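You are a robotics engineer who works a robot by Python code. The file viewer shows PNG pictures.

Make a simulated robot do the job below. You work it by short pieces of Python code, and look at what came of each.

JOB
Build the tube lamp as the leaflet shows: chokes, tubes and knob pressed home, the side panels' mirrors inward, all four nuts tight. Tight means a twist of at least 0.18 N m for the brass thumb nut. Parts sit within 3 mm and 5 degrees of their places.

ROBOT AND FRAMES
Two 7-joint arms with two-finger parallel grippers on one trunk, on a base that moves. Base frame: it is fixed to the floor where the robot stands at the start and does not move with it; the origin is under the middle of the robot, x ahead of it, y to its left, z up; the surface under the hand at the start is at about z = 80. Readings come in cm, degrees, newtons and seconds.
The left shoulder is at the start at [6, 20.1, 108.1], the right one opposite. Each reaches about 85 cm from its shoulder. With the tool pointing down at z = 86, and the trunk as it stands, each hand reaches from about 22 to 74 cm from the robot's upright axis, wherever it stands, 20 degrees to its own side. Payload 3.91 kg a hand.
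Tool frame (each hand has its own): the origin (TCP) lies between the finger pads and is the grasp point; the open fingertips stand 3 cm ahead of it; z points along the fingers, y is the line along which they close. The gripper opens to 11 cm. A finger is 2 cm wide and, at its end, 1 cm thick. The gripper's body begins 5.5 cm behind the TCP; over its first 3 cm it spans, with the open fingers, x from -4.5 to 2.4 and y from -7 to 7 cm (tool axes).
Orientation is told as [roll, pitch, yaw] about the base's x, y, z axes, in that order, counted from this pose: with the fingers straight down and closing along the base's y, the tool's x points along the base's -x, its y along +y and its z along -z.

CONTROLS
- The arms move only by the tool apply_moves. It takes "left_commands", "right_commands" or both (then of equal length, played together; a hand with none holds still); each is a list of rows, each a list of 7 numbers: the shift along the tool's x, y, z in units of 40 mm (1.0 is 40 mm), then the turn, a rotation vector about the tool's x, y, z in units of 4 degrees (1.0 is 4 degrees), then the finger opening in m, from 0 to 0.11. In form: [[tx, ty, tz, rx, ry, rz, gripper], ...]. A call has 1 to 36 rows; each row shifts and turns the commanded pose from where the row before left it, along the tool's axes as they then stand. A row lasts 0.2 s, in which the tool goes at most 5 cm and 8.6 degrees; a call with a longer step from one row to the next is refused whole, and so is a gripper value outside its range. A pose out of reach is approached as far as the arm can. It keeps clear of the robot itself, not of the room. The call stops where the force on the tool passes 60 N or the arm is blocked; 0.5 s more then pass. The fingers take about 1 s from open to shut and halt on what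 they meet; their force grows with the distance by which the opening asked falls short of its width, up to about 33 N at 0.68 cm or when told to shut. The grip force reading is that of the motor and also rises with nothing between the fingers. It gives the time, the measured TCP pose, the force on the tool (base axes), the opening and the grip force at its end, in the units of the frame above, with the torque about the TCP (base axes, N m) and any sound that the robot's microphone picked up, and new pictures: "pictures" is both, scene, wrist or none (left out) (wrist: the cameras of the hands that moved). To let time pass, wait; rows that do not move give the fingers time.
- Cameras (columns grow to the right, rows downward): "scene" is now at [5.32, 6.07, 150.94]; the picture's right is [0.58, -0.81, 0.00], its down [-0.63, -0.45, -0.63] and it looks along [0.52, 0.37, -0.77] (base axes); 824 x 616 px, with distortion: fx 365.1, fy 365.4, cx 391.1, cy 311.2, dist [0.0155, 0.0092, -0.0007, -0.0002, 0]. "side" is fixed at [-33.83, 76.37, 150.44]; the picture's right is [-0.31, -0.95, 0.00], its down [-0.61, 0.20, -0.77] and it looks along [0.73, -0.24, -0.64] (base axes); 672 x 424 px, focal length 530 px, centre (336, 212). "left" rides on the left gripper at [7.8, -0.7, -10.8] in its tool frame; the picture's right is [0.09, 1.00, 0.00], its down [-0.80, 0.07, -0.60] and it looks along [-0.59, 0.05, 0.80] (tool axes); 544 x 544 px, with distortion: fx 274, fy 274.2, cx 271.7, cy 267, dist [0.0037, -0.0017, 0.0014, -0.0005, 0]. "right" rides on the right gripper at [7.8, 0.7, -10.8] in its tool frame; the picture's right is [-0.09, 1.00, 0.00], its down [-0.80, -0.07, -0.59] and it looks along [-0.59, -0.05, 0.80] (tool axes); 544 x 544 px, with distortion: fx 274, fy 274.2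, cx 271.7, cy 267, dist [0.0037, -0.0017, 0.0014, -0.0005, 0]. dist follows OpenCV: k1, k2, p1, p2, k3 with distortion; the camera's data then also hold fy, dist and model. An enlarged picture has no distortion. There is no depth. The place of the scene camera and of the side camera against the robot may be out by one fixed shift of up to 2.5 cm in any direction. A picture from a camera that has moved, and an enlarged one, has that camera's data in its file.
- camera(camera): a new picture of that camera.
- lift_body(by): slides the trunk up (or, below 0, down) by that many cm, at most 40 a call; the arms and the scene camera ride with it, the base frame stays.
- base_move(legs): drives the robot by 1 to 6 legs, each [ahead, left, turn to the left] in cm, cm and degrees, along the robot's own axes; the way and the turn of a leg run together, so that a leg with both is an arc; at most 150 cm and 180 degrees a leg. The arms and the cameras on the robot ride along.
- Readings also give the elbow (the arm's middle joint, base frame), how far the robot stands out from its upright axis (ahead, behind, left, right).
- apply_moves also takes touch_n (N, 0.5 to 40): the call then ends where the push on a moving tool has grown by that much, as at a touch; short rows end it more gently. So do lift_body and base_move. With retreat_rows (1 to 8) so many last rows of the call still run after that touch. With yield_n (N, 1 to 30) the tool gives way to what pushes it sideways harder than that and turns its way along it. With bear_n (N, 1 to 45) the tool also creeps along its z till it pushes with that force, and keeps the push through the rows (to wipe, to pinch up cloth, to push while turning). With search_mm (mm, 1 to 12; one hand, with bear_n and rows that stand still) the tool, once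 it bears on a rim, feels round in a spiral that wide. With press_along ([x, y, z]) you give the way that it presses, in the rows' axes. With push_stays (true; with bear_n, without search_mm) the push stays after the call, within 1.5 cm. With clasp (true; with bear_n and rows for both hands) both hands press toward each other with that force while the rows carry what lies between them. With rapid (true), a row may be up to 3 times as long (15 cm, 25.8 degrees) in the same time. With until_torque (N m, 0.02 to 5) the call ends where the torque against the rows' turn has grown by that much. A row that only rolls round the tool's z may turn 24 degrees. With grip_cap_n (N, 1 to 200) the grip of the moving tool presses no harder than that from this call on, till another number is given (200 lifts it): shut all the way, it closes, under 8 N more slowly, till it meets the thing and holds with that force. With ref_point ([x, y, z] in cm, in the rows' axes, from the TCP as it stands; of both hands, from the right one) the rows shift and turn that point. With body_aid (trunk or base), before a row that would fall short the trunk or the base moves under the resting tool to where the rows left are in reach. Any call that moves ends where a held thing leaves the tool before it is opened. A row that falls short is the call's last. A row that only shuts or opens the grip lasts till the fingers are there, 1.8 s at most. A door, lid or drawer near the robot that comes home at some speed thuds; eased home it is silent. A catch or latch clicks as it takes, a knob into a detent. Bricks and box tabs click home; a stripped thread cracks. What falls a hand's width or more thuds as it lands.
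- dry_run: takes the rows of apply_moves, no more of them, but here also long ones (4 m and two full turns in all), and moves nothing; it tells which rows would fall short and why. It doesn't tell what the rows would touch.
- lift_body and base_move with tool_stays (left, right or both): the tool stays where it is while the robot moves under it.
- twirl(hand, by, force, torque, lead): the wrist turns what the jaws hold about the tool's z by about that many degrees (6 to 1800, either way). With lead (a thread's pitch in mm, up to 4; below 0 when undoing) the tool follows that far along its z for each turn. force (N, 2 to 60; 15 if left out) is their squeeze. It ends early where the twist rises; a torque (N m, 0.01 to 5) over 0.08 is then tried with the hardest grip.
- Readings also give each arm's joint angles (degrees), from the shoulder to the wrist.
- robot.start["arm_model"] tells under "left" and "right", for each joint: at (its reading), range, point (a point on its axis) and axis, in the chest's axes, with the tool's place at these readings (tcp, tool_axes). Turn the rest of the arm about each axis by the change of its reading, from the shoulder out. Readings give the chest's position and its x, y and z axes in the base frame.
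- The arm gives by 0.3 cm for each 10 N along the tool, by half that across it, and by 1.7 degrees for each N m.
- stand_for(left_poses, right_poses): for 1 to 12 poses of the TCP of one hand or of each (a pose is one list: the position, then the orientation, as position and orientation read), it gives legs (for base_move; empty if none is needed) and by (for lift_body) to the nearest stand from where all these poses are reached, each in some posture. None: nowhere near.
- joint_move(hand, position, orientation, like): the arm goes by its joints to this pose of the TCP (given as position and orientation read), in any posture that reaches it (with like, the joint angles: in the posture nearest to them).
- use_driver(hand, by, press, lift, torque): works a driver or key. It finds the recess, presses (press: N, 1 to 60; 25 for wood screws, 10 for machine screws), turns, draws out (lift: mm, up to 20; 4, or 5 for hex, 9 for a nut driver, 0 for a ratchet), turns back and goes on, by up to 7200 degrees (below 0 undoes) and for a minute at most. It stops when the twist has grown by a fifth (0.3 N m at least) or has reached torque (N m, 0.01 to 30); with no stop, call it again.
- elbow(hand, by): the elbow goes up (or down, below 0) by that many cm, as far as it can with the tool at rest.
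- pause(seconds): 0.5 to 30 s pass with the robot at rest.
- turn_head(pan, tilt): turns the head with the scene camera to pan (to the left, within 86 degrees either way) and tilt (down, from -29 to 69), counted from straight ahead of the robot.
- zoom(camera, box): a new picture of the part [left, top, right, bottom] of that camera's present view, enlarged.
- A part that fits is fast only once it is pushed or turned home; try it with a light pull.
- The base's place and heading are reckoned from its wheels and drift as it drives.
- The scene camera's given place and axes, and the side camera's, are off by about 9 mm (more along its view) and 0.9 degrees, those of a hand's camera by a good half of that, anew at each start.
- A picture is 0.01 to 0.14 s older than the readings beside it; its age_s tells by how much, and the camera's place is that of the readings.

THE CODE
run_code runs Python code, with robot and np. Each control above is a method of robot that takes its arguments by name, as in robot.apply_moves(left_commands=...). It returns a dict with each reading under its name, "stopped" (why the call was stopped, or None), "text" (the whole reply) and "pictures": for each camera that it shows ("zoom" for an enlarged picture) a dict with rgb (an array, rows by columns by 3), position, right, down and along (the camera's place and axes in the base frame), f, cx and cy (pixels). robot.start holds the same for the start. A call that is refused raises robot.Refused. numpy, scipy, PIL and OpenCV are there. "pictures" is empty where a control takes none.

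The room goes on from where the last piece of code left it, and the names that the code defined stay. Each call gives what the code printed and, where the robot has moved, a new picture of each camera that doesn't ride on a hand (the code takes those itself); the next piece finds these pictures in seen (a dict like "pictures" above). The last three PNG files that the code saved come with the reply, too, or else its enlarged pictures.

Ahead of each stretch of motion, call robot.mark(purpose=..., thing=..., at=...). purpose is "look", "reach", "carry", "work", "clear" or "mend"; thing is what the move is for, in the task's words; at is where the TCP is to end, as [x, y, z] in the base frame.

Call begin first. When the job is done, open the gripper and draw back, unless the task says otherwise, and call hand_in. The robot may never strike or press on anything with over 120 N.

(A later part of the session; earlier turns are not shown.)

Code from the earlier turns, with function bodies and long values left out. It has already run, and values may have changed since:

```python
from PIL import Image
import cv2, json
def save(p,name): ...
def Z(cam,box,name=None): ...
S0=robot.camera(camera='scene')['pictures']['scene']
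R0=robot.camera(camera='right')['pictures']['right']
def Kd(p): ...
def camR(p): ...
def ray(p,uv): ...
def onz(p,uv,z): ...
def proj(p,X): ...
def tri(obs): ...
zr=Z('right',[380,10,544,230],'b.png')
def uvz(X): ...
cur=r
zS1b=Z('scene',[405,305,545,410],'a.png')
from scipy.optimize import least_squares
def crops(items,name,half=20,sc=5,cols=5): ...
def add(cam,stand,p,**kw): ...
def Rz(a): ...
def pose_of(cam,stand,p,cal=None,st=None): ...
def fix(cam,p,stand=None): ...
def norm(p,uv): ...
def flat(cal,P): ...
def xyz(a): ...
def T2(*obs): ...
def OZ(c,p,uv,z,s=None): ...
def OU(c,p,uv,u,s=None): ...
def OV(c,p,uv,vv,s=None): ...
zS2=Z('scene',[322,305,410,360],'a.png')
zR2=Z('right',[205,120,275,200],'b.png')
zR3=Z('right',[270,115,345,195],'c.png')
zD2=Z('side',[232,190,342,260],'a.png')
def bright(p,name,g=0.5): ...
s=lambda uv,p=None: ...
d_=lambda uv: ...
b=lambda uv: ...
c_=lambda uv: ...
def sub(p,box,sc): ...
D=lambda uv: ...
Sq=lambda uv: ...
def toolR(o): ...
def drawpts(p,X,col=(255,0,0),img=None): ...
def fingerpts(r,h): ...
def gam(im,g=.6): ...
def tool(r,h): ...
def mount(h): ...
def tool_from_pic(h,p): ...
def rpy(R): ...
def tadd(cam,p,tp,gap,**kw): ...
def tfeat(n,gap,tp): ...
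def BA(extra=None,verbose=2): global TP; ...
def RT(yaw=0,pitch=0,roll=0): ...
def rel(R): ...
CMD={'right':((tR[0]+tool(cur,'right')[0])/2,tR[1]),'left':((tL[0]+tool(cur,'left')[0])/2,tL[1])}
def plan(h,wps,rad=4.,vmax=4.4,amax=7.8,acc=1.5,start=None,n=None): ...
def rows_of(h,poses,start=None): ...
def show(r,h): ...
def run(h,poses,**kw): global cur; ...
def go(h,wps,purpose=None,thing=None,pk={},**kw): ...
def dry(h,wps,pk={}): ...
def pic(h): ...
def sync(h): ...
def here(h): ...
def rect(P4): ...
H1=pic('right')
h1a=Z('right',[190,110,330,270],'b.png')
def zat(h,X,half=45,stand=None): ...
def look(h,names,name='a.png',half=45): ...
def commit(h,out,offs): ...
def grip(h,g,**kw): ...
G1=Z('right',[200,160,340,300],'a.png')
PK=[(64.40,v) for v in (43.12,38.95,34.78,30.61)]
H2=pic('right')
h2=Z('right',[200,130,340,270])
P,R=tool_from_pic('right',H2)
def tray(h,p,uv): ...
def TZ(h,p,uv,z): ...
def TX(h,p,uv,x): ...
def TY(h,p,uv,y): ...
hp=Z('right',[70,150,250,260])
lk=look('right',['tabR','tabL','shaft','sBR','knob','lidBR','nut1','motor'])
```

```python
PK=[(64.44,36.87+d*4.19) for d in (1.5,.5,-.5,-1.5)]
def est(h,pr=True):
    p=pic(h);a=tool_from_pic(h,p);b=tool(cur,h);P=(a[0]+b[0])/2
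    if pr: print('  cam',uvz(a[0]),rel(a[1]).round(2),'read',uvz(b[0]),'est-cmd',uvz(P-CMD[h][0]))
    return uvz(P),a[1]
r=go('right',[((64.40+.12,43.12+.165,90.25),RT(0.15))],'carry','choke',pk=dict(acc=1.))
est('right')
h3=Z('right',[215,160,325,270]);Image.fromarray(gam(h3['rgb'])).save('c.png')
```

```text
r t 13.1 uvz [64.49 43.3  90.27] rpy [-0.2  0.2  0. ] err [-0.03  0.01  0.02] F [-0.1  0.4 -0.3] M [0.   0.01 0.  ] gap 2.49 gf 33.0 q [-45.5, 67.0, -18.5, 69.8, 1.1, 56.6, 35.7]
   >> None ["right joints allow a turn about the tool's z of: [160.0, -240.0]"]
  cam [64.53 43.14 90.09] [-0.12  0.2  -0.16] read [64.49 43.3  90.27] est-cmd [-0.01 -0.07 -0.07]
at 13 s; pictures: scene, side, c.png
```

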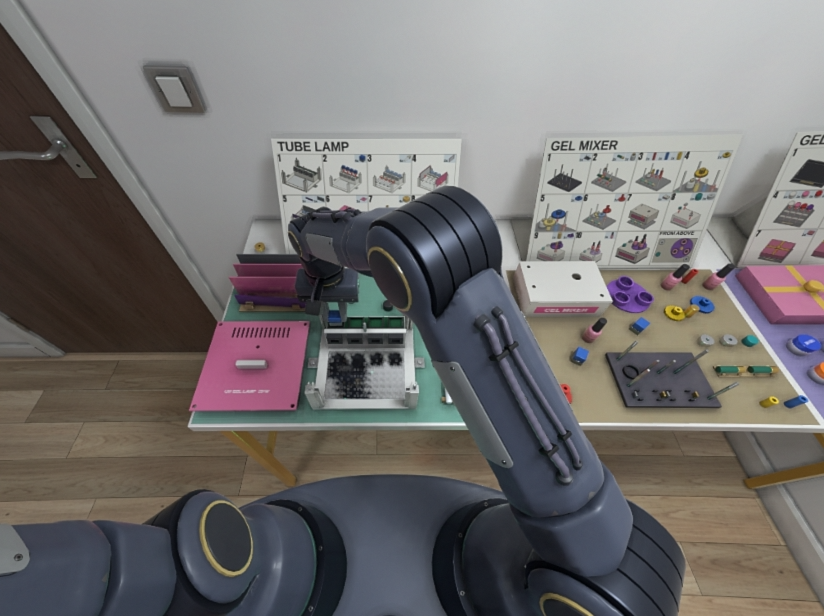

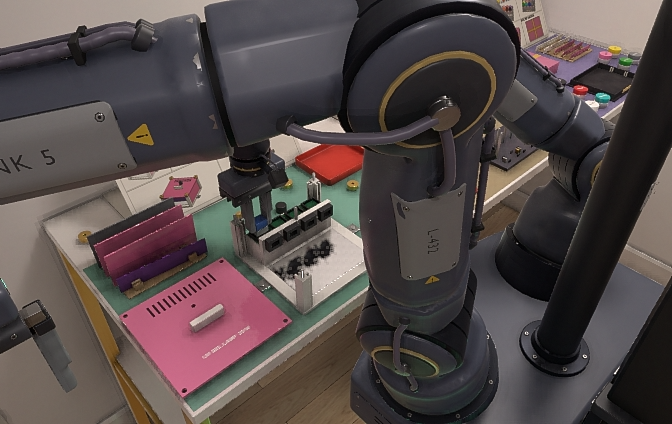

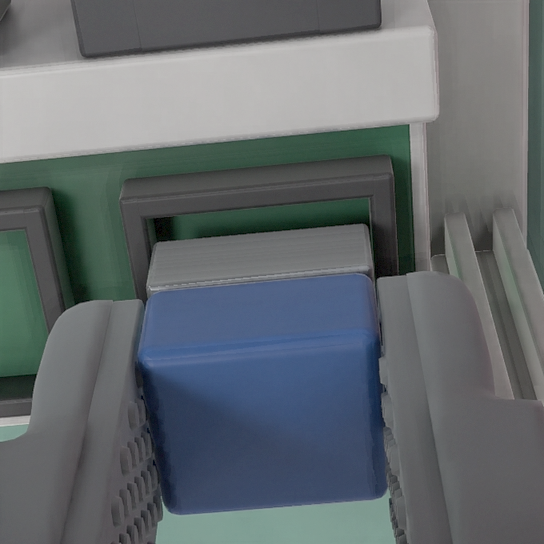

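```python
for z in (4.4,4.5,4.6): print(z,'outer',TZ('right',h3,(120,199),z),TZ('right',h3,(393,174),z),'inner',TZ('right',h3,(141,217),z),TZ('right',h3,(373,196),z))
for z in (4.2,4.3): print(z,'choke',TZ('right',h3,(155,243),z),TZ('right',h3,(368,224),z))
```

```text
4.4 outer [ 1.58 -1.59  4.4 ] [1.58 1.64 4.4 ] inner [ 1.34 -1.38  4.4 ] [1.33 1.39 4.4 ]
4.5 outer [ 1.54 -1.61  4.5 ] [1.54 1.64 4.5 ] inner [ 1.29 -1.39  4.5 ] [1.29 1.39 4.5 ]
4.6 outer [ 1.5  -1.62  4.6 ] [1.5  1.65 4.6 ] inner [ 1.25 -1.41  4.6 ] [1.25 1.39 4.6 ]
4.2 choke [ 1.08 -1.23  4.2 ] [1.07 1.3  4.2 ]
4.3 choke [ 1.03 -1.25  4.3 ] [1.03 1.31 4.3 ]
at 13 s; pictures: none, as the robot has not moved
```

```python
p0=here('right')
r=go('right',[(p0+[-.1,0,-.1],),(p0+[-.1,0,-1.3],)],'work','choke',pk=dict(rad=.05,vmax=.25,acc=.25),touch_n=5)
print(r['text'])
est('right')
h4=Z('right',[215,160,325,270]);Image.fromarray(gam(h4['rgb'])).save('c.png')
```

```text
r t 14.8 uvz [64.36 43.26 89.49] rpy [-0.2  0.   0. ] err [-0.06 -0.03  0.54] F [-2.3 -1.5 -1.4] M [-0.03 -0.08  0.  ] gap 2.49 gf 33.1 q [-45.5, 67.5, -18.4, 70.5, 1.0, 55.3, 35.9]
   >> stopped in row 6 (right hand): the force on the tool changed by as much as was asked; the commanded pose now lies on the row's line, as far along as the tool got ["right joints allow a turn about the tool's z of: [160.0, -240.0]", 'heard: snap', "stopped in row 6 (right hand): the force on the tool changed by as much as was asked; the commanded pose now lies on the row's line, as far along as the tool got"]
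time: 14.8
left_position: [-7.63, 94.45, 116.05]
left_orientation: [0.0, 0.2, 25.5]
left_ft_force: [0.8, 0.8, 0.6]
left_wrist_torque: [-0.01, 0.01, -0.02]
left_finger_gap: 10.99
left_gripper_force: 0.1
left_joint angles: [27.6, -6.9, -31.0, 85.2, -13.8, 83.5, -59.5]
left_elbow: [-10.32, 63.2, 139.96]
right_position: [39.61, 66.67, 89.49]
right_orientation: [-0.2, 0.0, 25.4]
right_ft_force: [-1.4, -2.3, -1.4]
right_wrist_torque: [0.01, -0.08, 0.0]
right_finger_gap: 2.49
right_gripper_force: 33.1
right_joint angles: [-45.5, 67.5, -18.4, 70.5, 1.0, 55.3, 35.9]
right_elbow: [27.32, 43.93, 127.91]
right joints allow a turn about the tool's z of: [160.0, -240.0]
trunk travel left (down, up): [-52.5, 6.5]
robot x, y, heading: [0.6, 35.23, 25.4]
stands out: [54.5, 28.7, 63.8, 29.7]
chest position: [0.26, 35.55, 108.05]
chest axes: [[0.9027, 0.4303, -0.0013], [-0.4303, 0.9027, -0.0016], [0.0005, 0.002, 1.0]]
head pan, tilt: [0.0, 56.0]
heard: snap
stopped in row 6 (right hand): the force on the tool changed by as much as was asked; the commanded pose now lies on the row's line, as far along as the tool got
  cam [64.26 43.2  89.52] [-0.26  0.02 -0.12] read [64.36 43.26 89.49] est-cmd [-0.11 -0.05  0.56]
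at 15 s; pictures: scene, side, c.png
```

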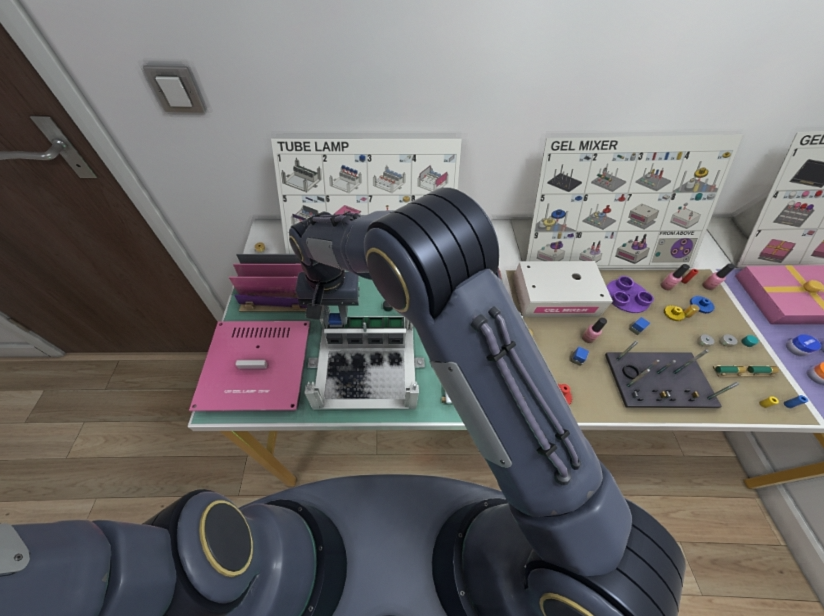

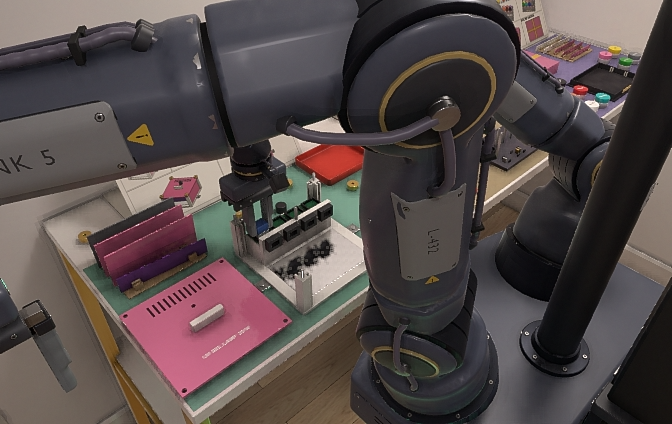

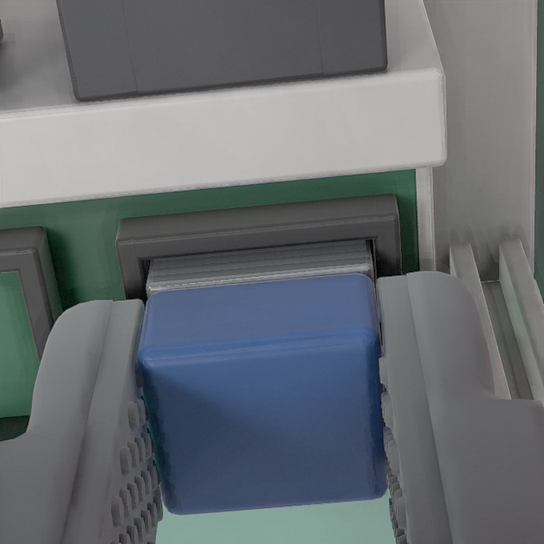

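```python
def resync(h,axis):
    """after a touch stop: command lies on the line, as far as the tool got"""
    a=tool_from_pic(h,pic(h))[0];b=tool(cur,h)[0];P,R=CMD[h];axis=np.array(axis,float);axis=xyz(axis/np.linalg.norm(axis))
    CMD[h]=(P+axis*(((a+b)/2-P)@axis),R);return here(h)
def push(h,d,touch,purpose=None,thing=None,v=.2):
    d=np.array(d,float)
    r=go(h,[(here(h)+d,)],purpose,thing,pk=dict(vmax=v,acc=v*2),touch_n=touch)
    if r['stopped']: print('  at',resync(h,d))
    return r
print(resync('right',[0,0,1]))
r=push('right',[0,0,-.7],12,'work','choke')
r=push('right',[0,0,.5],5,'work','choke',v=.1)
```

```text
[64.42 43.29 89.51]
r t 16.3 uvz [64.35 43.26 89.49] rpy [-0.2  0.   0. ] err [-0.07 -0.02  0.68] F [ 0.1  0.  -1. ] M [-0.01 -0.03  0.01] gap 2.49 gf 32.9 q [-45.5, 67.5, -18.4, 70.5, 1.0, 55.3, 35.9]
   >> stopped in row 4 (right hand): the force on the tool changed by as much as was asked; the commanded pose now lies on the row's line, as far along as the tool got ["right joints allow a turn about the tool's z of: [160.0, -240.0]", "stopped in row 4 (right hand): the force on the tool changed by as much as was asked; the commanded pose now lies on the row's line, as far along as the tool got"]
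  at [64.42 43.29 89.51]
r t 17.7 uvz [64.35 43.26 89.49] rpy [-0.2  0.   0. ] err [-0.07 -0.02 -0.52] F [-0.9 -0.2 -0.3] M [-0.   -0.05  0.03] gap 2.49 gf 33.3 q [-45.4, 67.5, -18.4, 70.6, 1.0, 55.3, 35.9]
   >> stopped in row 4 (right hand): the force on the tool changed by as much as was asked; the commanded pose now lies on the row's line, as far along as the tool got ["right joints allow a turn about the tool's z of: [160.0, -240.0]", "stopped in row 4 (right hand): the force on the tool changed by as much as was asked; the commanded pose now lies on the row's line, as far along as the tool got"]
  at [64.42 43.29 89.51]
at 18 s; pictures: scene, side
```

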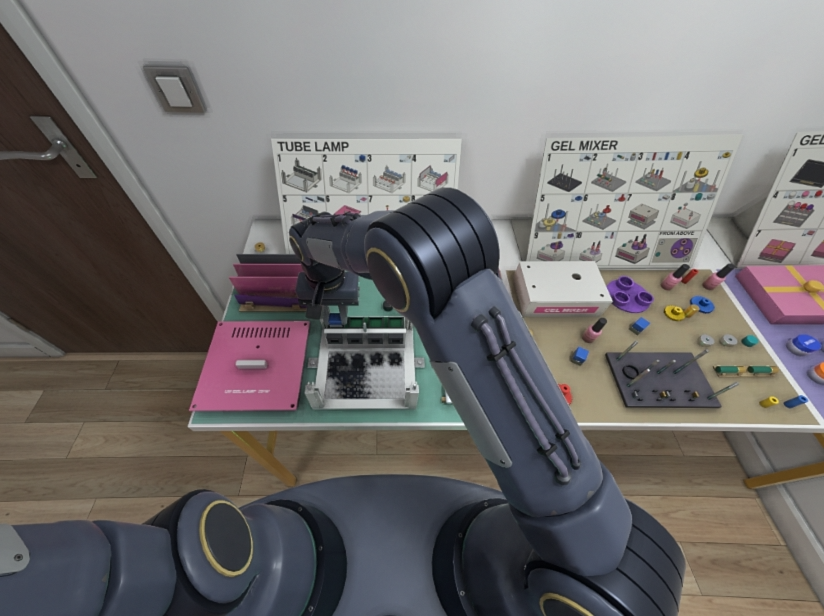

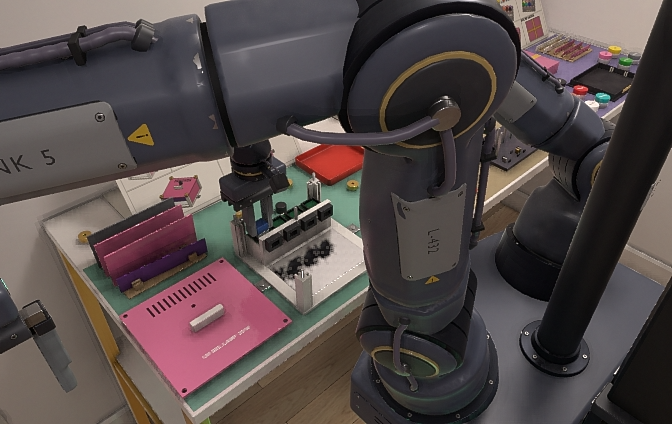

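```python
def bluemask(p):
    a=p['rgb'].astype(int);return ((a[...,2]-a[...,0]>28)&(a[...,2]-a[...,1]>16)).astype(np.uint8)
def boxpts(c,yaw,hx,hy,z0,z1):
    Q=Rz(yaw);return np.array([xyz(np.array([c[0],c[1],0])+Q@np.array([a*hx,b*hy,0])+[0,0,z]) for a in(-1,1) for b in(-1,1) for z in(z0,z1)])
def hull_sd(H,pts):
    H=cv2.convexHull(H.astype(np.float32))[:,0].astype(float);c=H.mean(0);E=np.roll(H,-1,0)-H;N=np.c_[E[:,1],-E[:,0]];N/=np.linalg.norm(N,axis=1)[:,None]+1e-9
    N*=np.sign(((H-c)*N).sum(1))[:,None]
    return (pts@N.T-(H*N).sum(1)).max(1)
def fitchoke(views,c0,y0s=(0,)):
    data=[]
    for cam,p,s in views:
        q=fix(cam,p,s);m=bluemask(p);n,lab=cv2.connectedComponents(m);u,v=proj(q,xyz([c0[0],c0[1],82.3]))[0]
        ys,xs=np.nonzero(m);i=np.argmin((xs-u)**2+(ys-v)**2);mm=(lab==lab[ys[i],xs[i]]).astype(np.uint8)
        cs=max(cv2.findContours(mm,cv2.RETR_EXTERNAL,cv2.CHAIN_APPROX_NONE)[0],key=len)[:,0].astype(float)
        data.append((q,cs,np.linalg.norm(q['position']-xyz([c0[0],c0[1],82]))/q['f']))
    def res(x): return np.concatenate([(hull_sd(proj(q,boxpts(x[:2],x[2],1.03,1.25,81.3,82.6)),cs)+.5)*k for q,cs,k in data])
    out=[]
    for y0 in y0s:
        so=least_squares(res,[c0[0],c0[1],y0],loss='soft_l1',f_scale=.03,diff_step=None,x_scale=[1,1,20],jac=lambda x:np.array([(res(x+d)-res(x-d))/(2*d.max()) for d in np.diag([.01,.01,.2])]).T)
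        out.append((round(float(np.sqrt(np.mean(so.fun**2))),3),so.x))
    return sorted(out,key=lambda a:a[0])
print(fitchoke([('right',h1a,1)],(64.6,20)),fitchoke([('scene',zS1b,1)],(64.6,20)))
print(fitchoke([('right',H1,1)],(63.3,12.1)),fitchoke([('scene',zS1b,1)],(63.3,12.1)))
zC=Z('scene',[555,300,675,390],'a.png')
print(fitchoke([('scene',zC,1)],(58.6,-8.7),(-30,60)),fitchoke([('right',zr,0)],(58.6,-8.7),(-30,60)))
print(fitchoke([('scene',zC,1)],(65.8,-23.8),(-50,0,40,90)))
```

```text
[(0.044, array([64.67, 20.  , -1.49]))] [(0.049, array([64.54, 20.04, -2.21]))]
[(0.058, array([63.41, 11.99,  1.28]))] [(0.054, array([63.28, 12.09,  1.03]))]
[(0.057, array([58.46, -8.63, 57.46])), (0.231, array([ 58.46,  -8.61, -45.76]))] [(0.029, array([58.74, -8.69, 58.63])), (0.209, array([ 58.71,  -8.7 , -16.65]))]
[(0.064, array([ 66.03, -24.09,  38.07])), (0.068, array([ 66.05, -24.07,  40.54])), (0.242, array([ 66.16, -24.03, -52.26])), (0.242, array([ 66.16, -24.02, 127.7 ]))]
at 18 s; pictures: a.png
```

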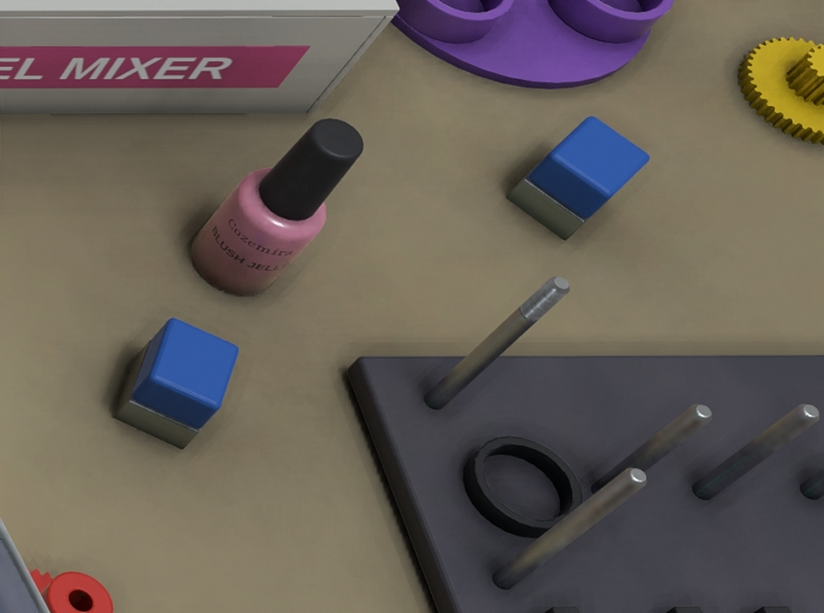

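```python
qR0=sub(R0,[170,150,400,320],4); save(qR0,'a.png')
zDm=Z('side',[480,90,580,180]); save(zDm,'b.png')
```

```text
at 18 s; pictures: a.png, b.png
```

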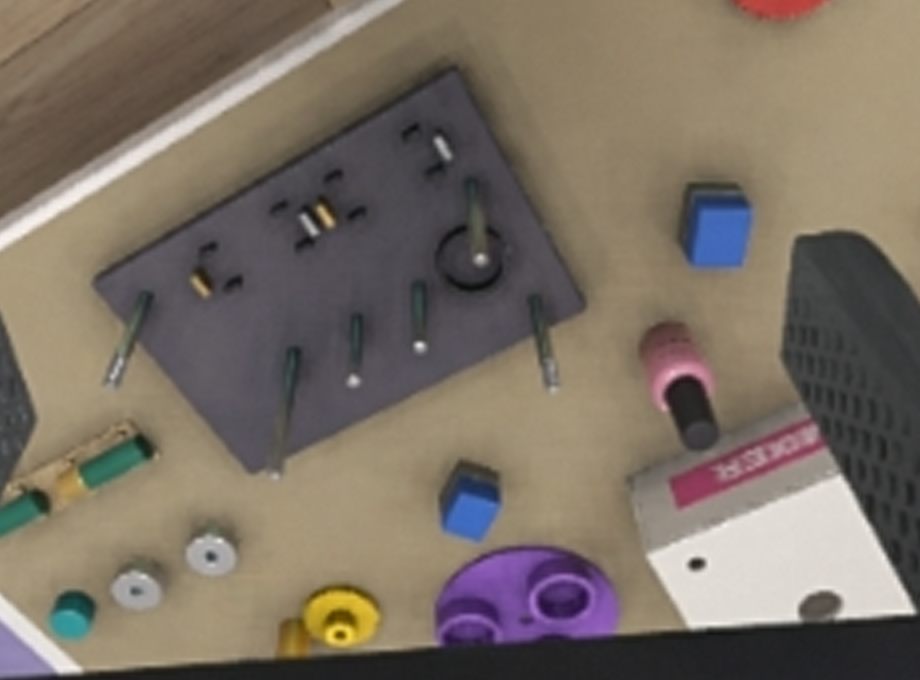

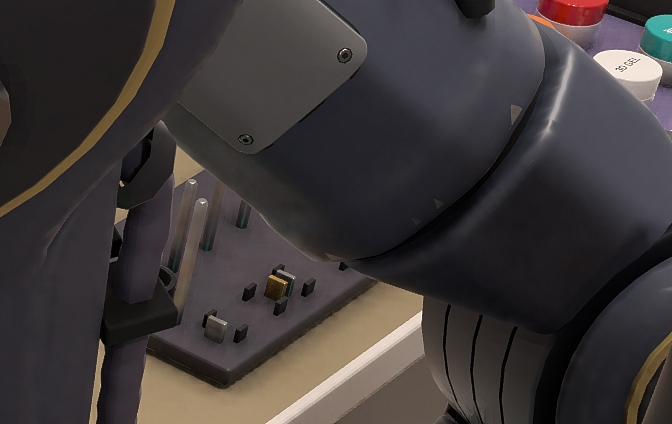

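```python
for n,a,b in [('bottle',(336,137),(701,432)),('post',(558,284),(554,387)),('post2',(636,475),(481,258)),('box',(398,14),(647,553))]:
    print(n,T2(('scene',1,zC,a),('right',0,qR0,b)))
print('tallpost',T2(('scene',0,S0,(580,354)),('right',0,qR0,(275,474))))
robot.mark(purpose='clear',thing='choke',at=[round(float(x),1) for x in xyz(here('right'))])
r=grip('right',.031)
p0=here('right')
r=go('right',[((p0[0],p0[1],96),),((63.45,12.1,96),RT(1),.042),((63.45,12.1,84.05),)],'reach','choke',pk=dict(rad=[2.5,4]))
e,_=est('right')
g2=Z('right',[200,160,340,300],'a.png'); print(fitchoke([('right',g2,1)],(63.4,12.1)))
```

```text
bottle (array([ 63.8 , -12.62,  87.04]), [0.03, 0.03])
post (array([ 58.06, -16.6 ,  88.16]), [0.06, 0.06])
post2 (array([ 52.06, -16.52,  87.98]), [0.04, 0.04])
box (array([ 69.61, -17.23,  85.75]), [0.12, 0.12])
tallpost (array([ 55.01, -26.91,  90.1 ]), [0.19, 0.19])
r t 18.2 uvz [64.36 43.25 89.53] rpy [-0.2  0.1  0.3] err [-0.06 -0.04  0.02] F [-0.2 -0.2  0. ] M [-0.02 -0.04  0.  ] gap 3.09 gf 0.0 q [-45.4, 67.4, -18.3, 70.5, 0.9, 55.3, 35.5]
   >> None ['left_mean force: [0.05, 0.07, -0.16]', 'right_mean force: [-0.54, -0.32, -0.78]', "right joints allow a turn about the tool's z of: [160.0, -240.0]"]
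r t 21.4 uvz [63.51 11.83 84.16] rpy [-0.1  0.1  1. ] err [ 0.06 -0.27  0.11] F [-0.9 -0.2 -0.7] M [-0.02  0.03  0.03] gap 4.19 gf 0.0 q [-14.6, 49.8, -22.1, 99.2, -6.3, 33.3, 4.3]
   >> None ["right joints allow a turn about the tool's z of: [220.0, -220.0]"]
  cam [63.57 11.87 84.15] [-0.16  0.12  0.94] read [63.51 11.83 84.16] est-cmd [ 0.09 -0.25  0.1 ]
[(0.033, array([63.32, 12.07,  1.21]))]
at 21 s; pictures: scene, side, a.png
```

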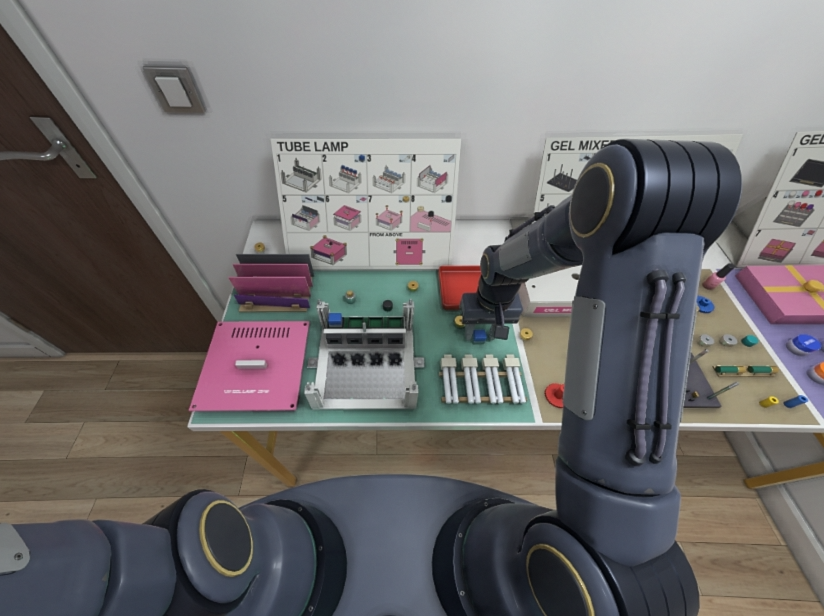

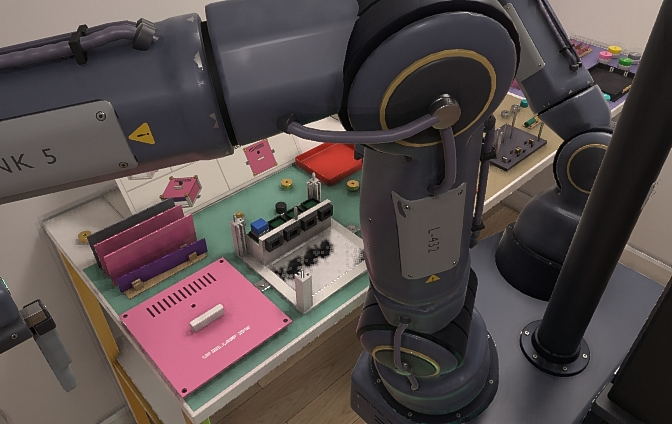

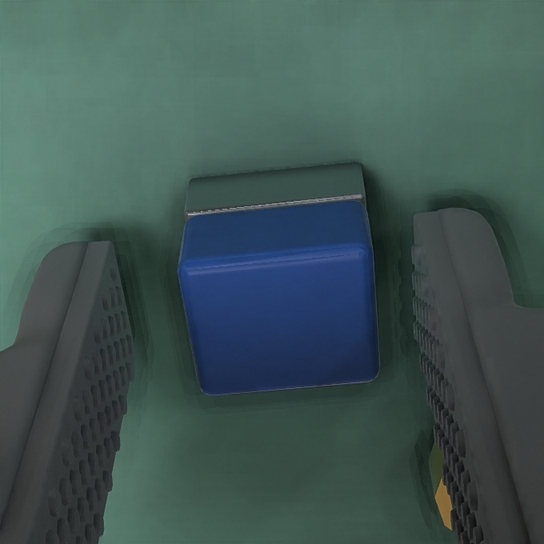

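```python
def choke_carry(i,xoff,via=[],zb=4.15,dv=.13,du=-.01):
    p0=here('right'); t=(PK[i][0]+xoff+du,PK[i][1]+dv)
    r=go('right',[((p0[0],p0[1],96.3),)]+via+[((t[0],t[1],96.3),RT(.15)),((t[0],t[1],85.67+zb+.4),)],'carry','choke',pk=dict(rad=3))
    est('right'); q=Z('right',[215,160,325,270]);Image.fromarray(gam(q['rgb'])).save('c.png');return q
r=grip('right',0.)
h3=choke_carry(1,.25)
```

```text
r t 22.4 uvz [63.48 11.84 84.17] rpy [-0.2  0.2  1. ] err [ 0.03 -0.26  0.12] F [-0.1 -0.2  0.6] M [ 0.03  0.01 -0.04] gap 2.52 gf 32.7 q [-14.7, 49.8, -22.1, 99.2, -6.3, 33.4, 4.4]
   >> None ['left_mean force: [-0.13, -0.1, 0.04]', 'right_mean force: [0.0, 0.18, 0.18]', "right joints allow a turn about the tool's z of: [220.0, -220.0]"]
r t 25.4 uvz [64.46 39.1  90.23] rpy [-0.  -0.1  0.4] err [-0.22  0.    0.01] F [ 0.4  0.4 -0.9] M [-0.01 -0.   -0.02] gap 2.52 gf 33.4 q [-42.3, 62.5, -18.0, 77.0, -1.2, 52.4, 32.8]
   >> None ["right joints allow a turn about the tool's z of: [170.0, -240.0]"]
  cam [64.63 38.97 90.14] [ 0.   -0.12  0.42] read [64.46 39.1  90.23] est-cmd [-0.14 -0.06 -0.04]
at 25 s; pictures: scene, side, c.png
```

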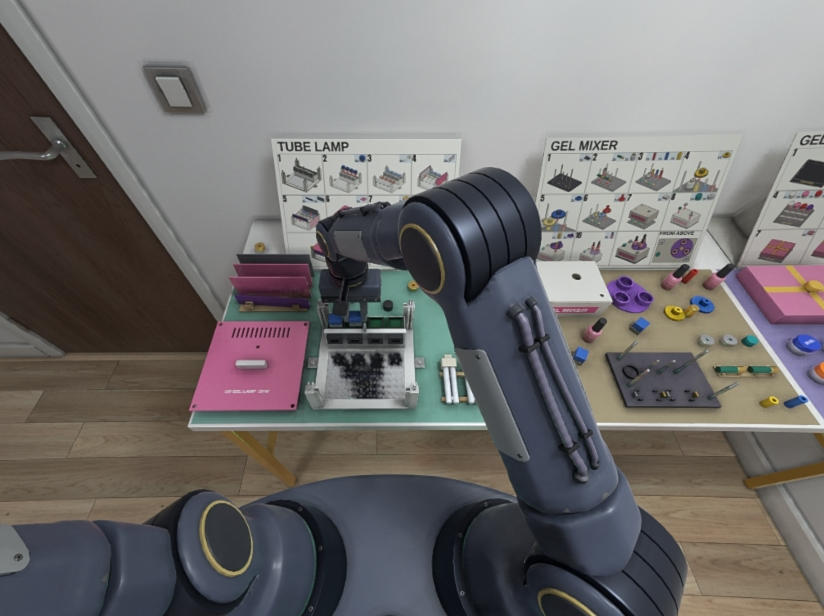

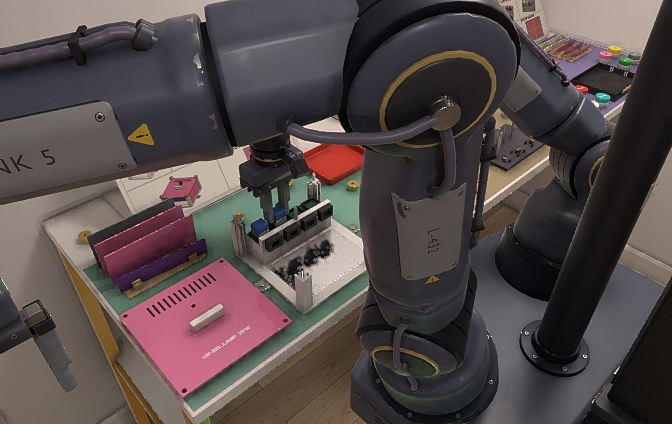

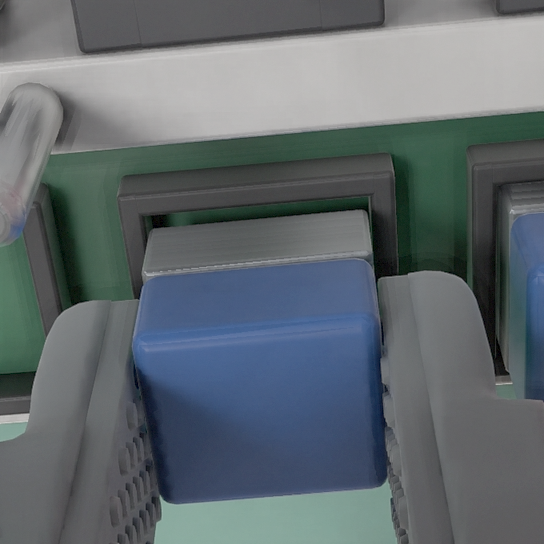

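```python
def choke_off(q,pa,pb,ca,cb,zb):
    zr=(uvz(tool_from_pic('right',q)[0])[2]+cur['right_position'][2])/2-85.67
    A,B,C,E=TZ('right',q,pa,zr),TZ('right',q,pb,zr),TZ('right',q,ca,zb),TZ('right',q,cb,zb)
    dx=(A[0]+B[0])/2-1.42-((C[0]+E[0])/2-1.06);dy=(A[1]+B[1])/2-(C[1]+E[1])/2
    print(A,B,C,E,'du,dv',round(-dx,2),round(dy,2));return np.array([-dx,dy,0])
def choke_in(d):
    p0=here('right')
    r=go('right',[(p0+d+[0,0,-.12],),(p0+d+[0,0,-1.6],)],'work','choke',pk=dict(rad=.05,vmax=.25,acc=.25),touch_n=12)
    e=resync('right',[0,0,1]);print(e)
    if 'snap' in r['text']: r=push('right',[0,0,.5],5,v=.1)
    return r
d=choke_off(h3,(118,196),(392,171),(151,229),(366,209),4.15)
r=choke_in(d)
h4=Z('right',[215,160,325,270]);Image.fromarray(gam(h4['rgb'])).save('c.png')
```

```text
[ 1.58 -1.62  4.51] [1.57 1.63 4.51] [ 1.28 -1.25  4.15] [1.28 1.29 4.15] du,dv 0.07 -0.02
r t 27.5 uvz [64.46 38.96 89.46] rpy [-0.1  0.2  0.2] err [-0.29 -0.12  0.84] F [-3.2  0.5 -0.9] M [ 0.03 -0.01 -0.02] gap 2.52 gf 33.0 q [-41.9, 63.5, -17.8, 76.6, -1.1, 52.2, 32.7]
   >> stopped in row 8 (right hand): the force on the tool changed by as much as was asked; the commanded pose now lies on the row's line, as far along as the tool got ["right joints allow a turn about the tool's z of: [170.0, -240.0]", 'heard: snap', "stopped in row 8 (right hand): the force on the tool changed by as much as was asked; the commanded pose now lies on the row's line, as far along as the tool got"]
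[64.75 39.08 89.41]
r t 28.9 uvz [64.46 38.96 89.46] rpy [-0.1  0.3  0.2] err [-0.29 -0.12 -0.45] F [-2.9  0.5  0.1] M [ 0.03  0.03 -0.02] gap 2.52 gf 32.6 q [-41.8, 63.5, -17.8, 76.6, -1.1, 52.2, 32.7]
   >> stopped in row 5 (right hand): the force on the tool changed by as much as was asked; the commanded pose now lies on the row's line, as far along as the tool got ["right joints allow a turn about the tool's z of: [170.0, -240.0]", "stopped in row 5 (right hand): the force on the tool changed by as much as was asked; the commanded pose now lies on the row's line, as far along as the tool got"]
  at [64.75 39.08 89.41]
at 29 s; pictures: scene, side, c.png
```

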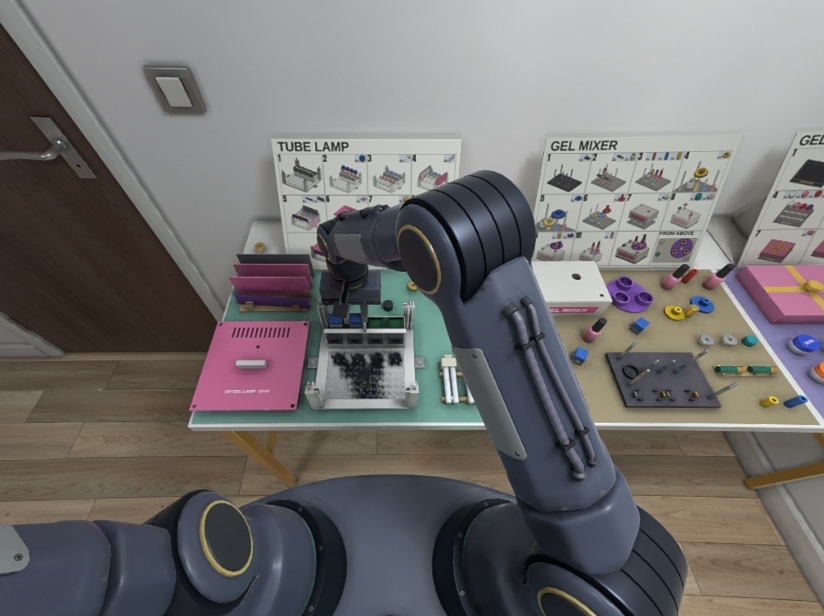

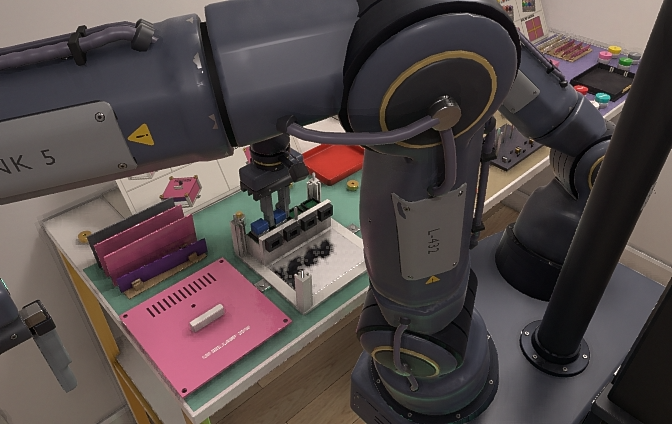

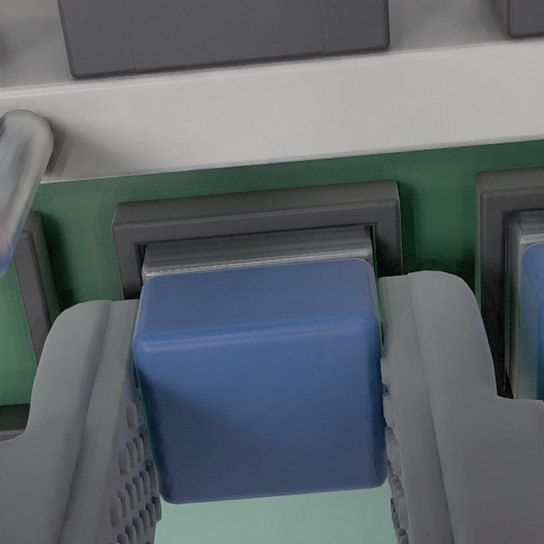

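```python
def release(h,g,thing):
    robot.mark(purpose='clear',thing=thing,at=[round(float(x),1) for x in xyz(here(h))]); return grip(h,g)
r=release('right',.031,'choke')
p0=here('right')
r=go('right',[((p0[0],p0[1],96),),((58.62,-8.5,96),RT(58),.039),((58.62,-8.5,84.05),)],'reach','choke',pk=dict(rad=[2.5,4]))
e,_=est('right')
g2=Z('right',[200,160,340,300],'a.png'); f=fitchoke([('right',g2,1)],(58.6,-8.7),(58,))[0][1];print(f)
P,R=tool_from_pic('right',g2);print('in tool',R.T@(xyz([f[0],f[1],80.03])-P))
```

```text
r t 29.9 uvz [64.71 38.94 89.37] rpy [-0.2 -0.1  0.3] err [-0.04 -0.13 -0.04] F [-0.6 -0.1 -0.3] M [-0.01 -0.05  0.02] gap 3.17 gf 0.1 q [-41.9, 63.4, -18.0, 76.7, -1.3, 51.8, 32.8]
   >> None ['left_mean force: [0.1, 0.06, 0.05]', 'right_mean force: [-1.71, -0.19, 0.04]', "right joints allow a turn about the tool's z of: [170.0, -240.0]"]
r t 34.3 uvz [58.58 -8.64 84.15] rpy [ 0.2  0.1 58.2] err [-0.04 -0.14  0.1 ] F [0.6 0.4 0. ] M [-0.    0.01 -0.01] gap 3.93 gf 0.0 q [18.0, 39.1, -15.0, 98.6, -14.3, 34.4, -75.7]
   >> None ["right joints allow a turn about the tool's z of: [310.0, -130.0]"]
  cam [58.63 -8.65 84.18] [ 0.2  -0.13 58.1 ] read [58.58 -8.64 84.15] est-cmd [-0.02 -0.15  0.11]
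[58.57 -8.56 58.87]
in tool [-0.04  0.08  4.15]
at 34 s; pictures: scene, side, a.png
```

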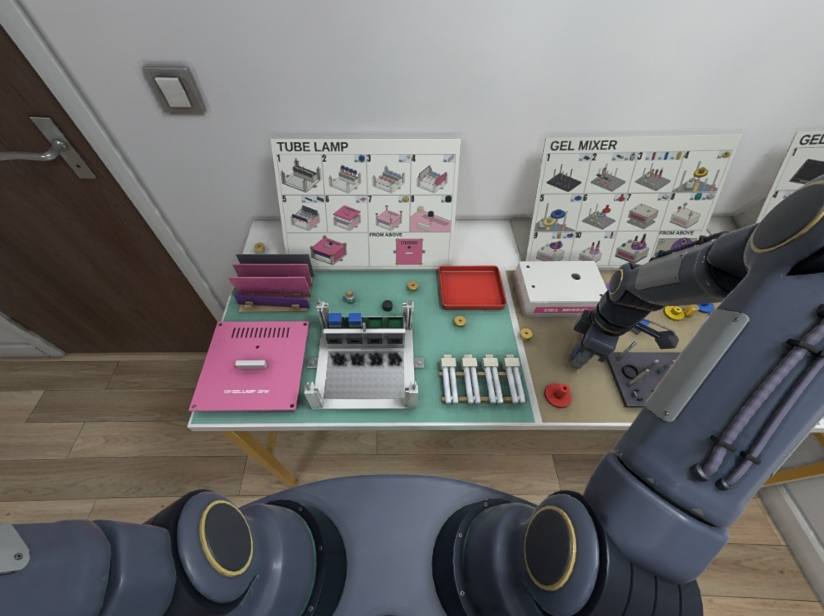

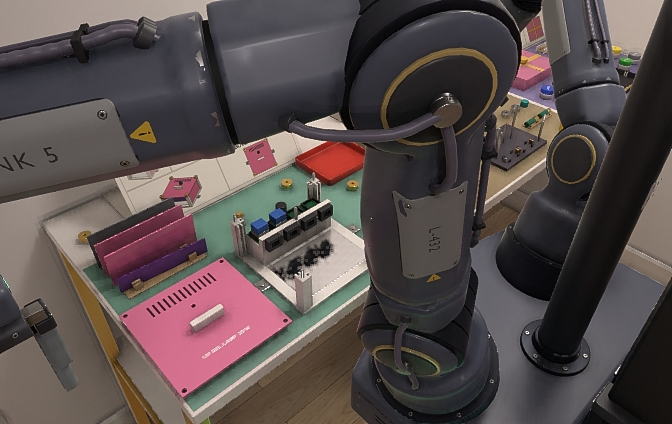

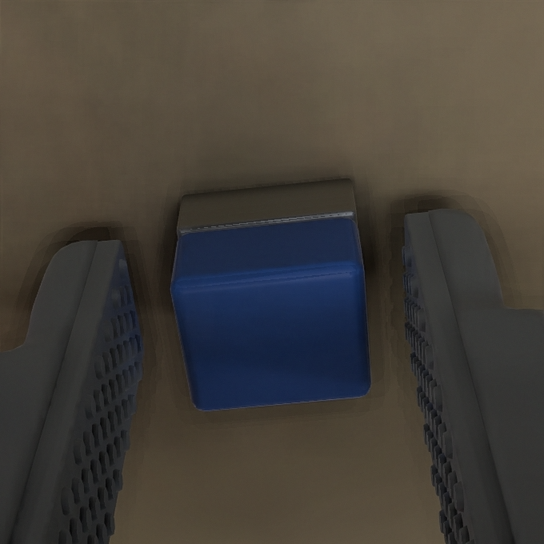

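```python
r=grip('right',0.)
h3=choke_carry(2,-.04,du=0.)
```

```text
r t 35.3 uvz [58.62 -8.53 84.09] rpy [ 0.2  0.1 58.2] err [ 0.   -0.03  0.04] F [0.  1.2 2.1] M [-0.06 -0.04 -0.03] gap 2.54 gf 32.8 q [17.8, 39.2, -15.0, 98.5, -14.3, 34.5, -75.5]
   >> None ['left_mean force: [-0.07, -0.11, -0.03]', 'right_mean force: [-0.28, 0.15, 1.06]', "right joints allow a turn about the tool's z of: [310.0, -130.0]"]
r t 39.2 uvz [64.42 34.95 90.08] rpy [0.  0.1 0.1] err [ 0.02  0.05 -0.14] F [ 0.4  0.3 -0.6] M [-0.01 -0.   -0.05] gap 2.53 gf 33.0 q [-39.0, 58.6, -18.0, 82.9, -2.7, 49.6, 30.1]
   >> None ["right joints allow a turn about the tool's z of: [180.0, -240.0]"]
  cam [64.45 34.8  90.1 ] [0.13 0.26 0.02] read [64.42 34.95 90.08] est-cmd [ 0.04 -0.03 -0.13]
at 39 s; pictures: scene, side, c.png
```

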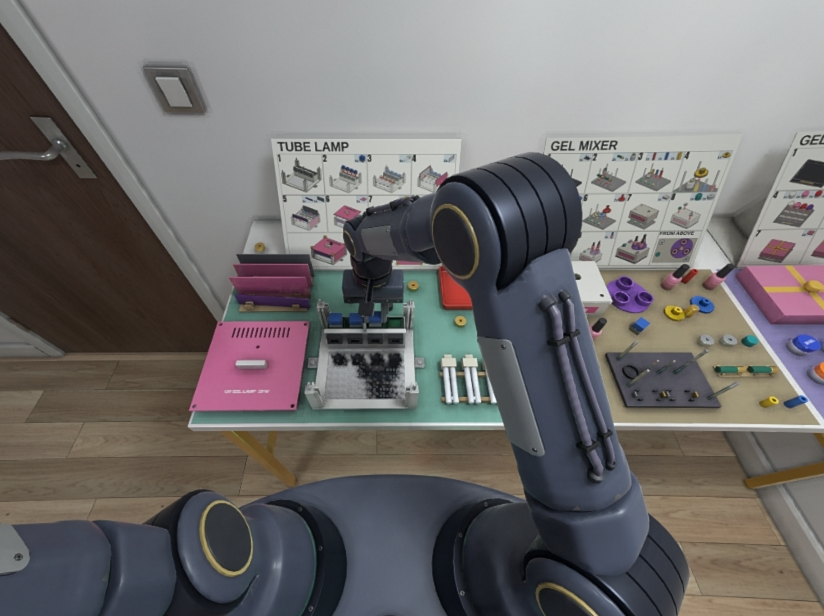

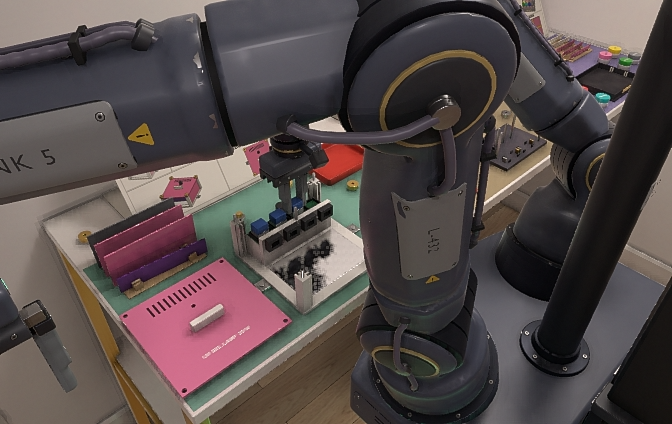

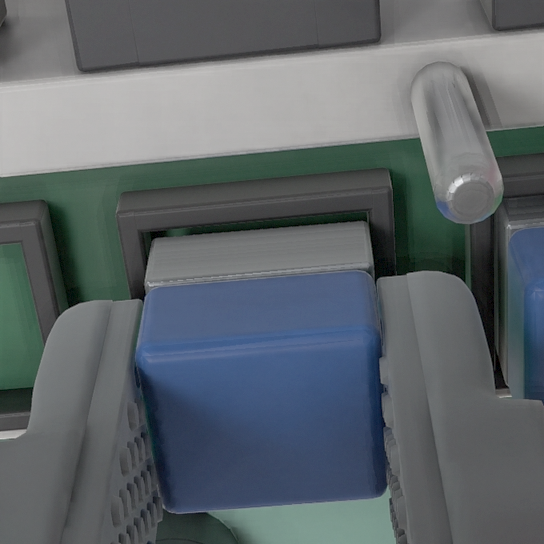

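```python
d=choke_off(h3,(116,213),(391,188),(153,239),(367,221),4.12)
r=choke_in(d+[-.06,0,0])
h4=Z('right',[215,160,325,270]);Image.fromarray(gam(h4['rgb'])).save('c.png')
```

```text
[ 1.41 -1.67  4.42] [1.4  1.6  4.42] [ 1.17 -1.24  4.12] [1.15 1.29 4.12] du,dv 0.11 -0.06
r t 41.2 uvz [64.33 34.76 89.48] rpy [-0.1  0.   0.1] err [-0.13 -0.08  0.86] F [ 0.  -0.2  0.2] M [-0.   -0.08 -0.01] gap 2.53 gf 33.3 q [-38.8, 59.2, -18.0, 83.1, -2.8, 48.7, 30.1]
   >> stopped in row 8 (right hand): the force on the tool changed by as much as was asked; the commanded pose now lies on the row's line, as far along as the tool got ["right joints allow a turn about the tool's z of: [180.0, -240.0]", 'heard: snap', "stopped in row 8 (right hand): the force on the tool changed by as much as was asked; the commanded pose now lies on the row's line, as far along as the tool got"]
[64.45 34.85 89.44]
r t 42.5 uvz [64.33 34.76 89.48] rpy [-0.1  0.   0.1] err [-0.13 -0.08 -0.46] F [ 0.1 -0.  -1.4] M [ 0.   -0.04  0.01] gap 2.53 gf 33.4 q [-38.8, 59.2, -18.0, 83.1, -2.8, 48.7, 30.1]
   >> stopped in row 4 (right hand): the force on the tool changed by as much as was asked; the commanded pose now lies on the row's line, as far along as the tool got ["right joints allow a turn about the tool's z of: [180.0, -240.0]", "stopped in row 4 (right hand): the force on the tool changed by as much as was asked; the commanded pose now lies on the row's line, as far along as the tool got"]
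  at [64.45 34.85 89.44]
at 42 s; pictures: scene, side, c.png
```

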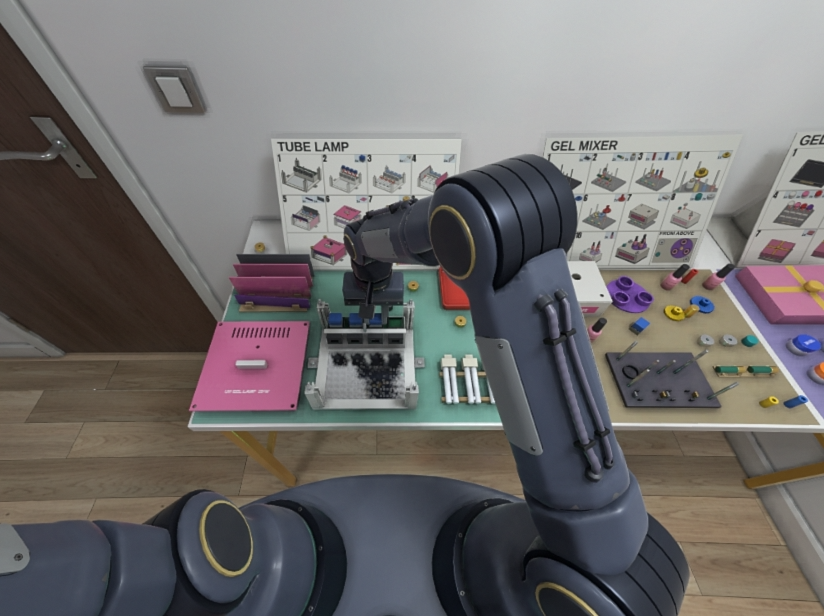

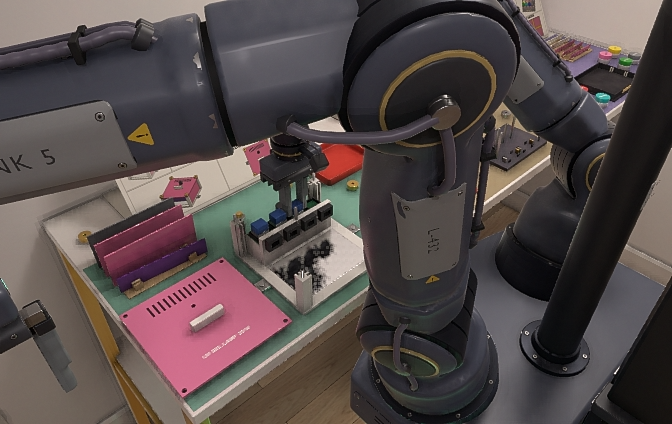

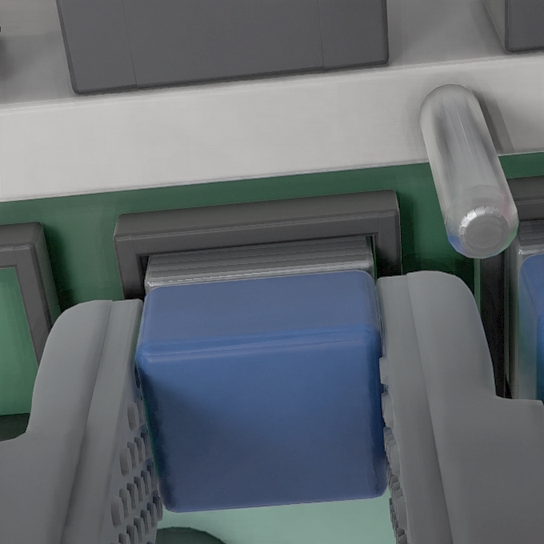

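```python
print(OZ('scene',zC,(565,87),80.1),OZ('scene',zC,(670,22),80.2))
p0=here('right')
wp=[((p0[0],p0[1],96),),((66.15,-23.85,96),RT(39),.04),((66.15,-23.85,84.05),)]
t=robot.dry_run(right_commands=rows_of('right',plan('right',wp,rad=[2.5,4])))['text'];print(t)
if 'every row' in t:
    r=release('right',.031,'choke')
    r=go('right',wp,'reach','choke',pk=dict(rad=[2.5,4]))
    e,_=est('right')
    g2=Z('right',[200,160,340,300],'a.png'); f=fitchoke([('right',g2,1)],(66.1,-24),(39,))[0][1];print(f)
    P,R=tool_from_pic('right',g2);print('in tool',R.T@(xyz([f[0],f[1],80.03])-P))
```

```text
[ 70.48 -26.05  80.1 ] [ 73.17 -30.72  80.2 ]
every row is in reach
r t 43.6 uvz [64.32 34.74 89.51] rpy [-0.1  0.1  0.1] err [-0.13 -0.1   0.07] F [-0.1  0.4 -0.8] M [-0.03  0.01 -0.03] gap 3.13 gf 0.1 q [-38.8, 59.2, -18.0, 83.0, -2.8, 48.8, 30.1]
   >> None ['left_mean force: [-0.11, -0.01, 0.0]', 'right_mean force: [-0.28, -0.05, -0.32]', "right joints allow a turn about the tool's z of: [180.0, -240.0]"]
r t 48.7 uvz [ 66.14 -23.82  84.2 ] rpy [-0.   0.1 39.1] err [-0.01  0.03  0.15] F [-0.3  0.  -0.3] M [ 0.01 -0.02 -0.02] gap 4.04 gf 0.0 q [32.0, 53.9, -12.5, 57.6, -6.8, 56.5, -74.3]
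   >> None ["right joints allow a turn about the tool's z of: [270.0, -110.0]"]
  cam [ 66.17 -23.86  84.13] [-0.08  0.06 39.13] read [ 66.14 -23.82  84.2 ] est-cmd [0.   0.01 0.12]
[ 66.22 -24.18  38.24]
in tool [ 0.16 -0.27  4.1 ]
at 49 s; pictures: scene, side, a.png
```

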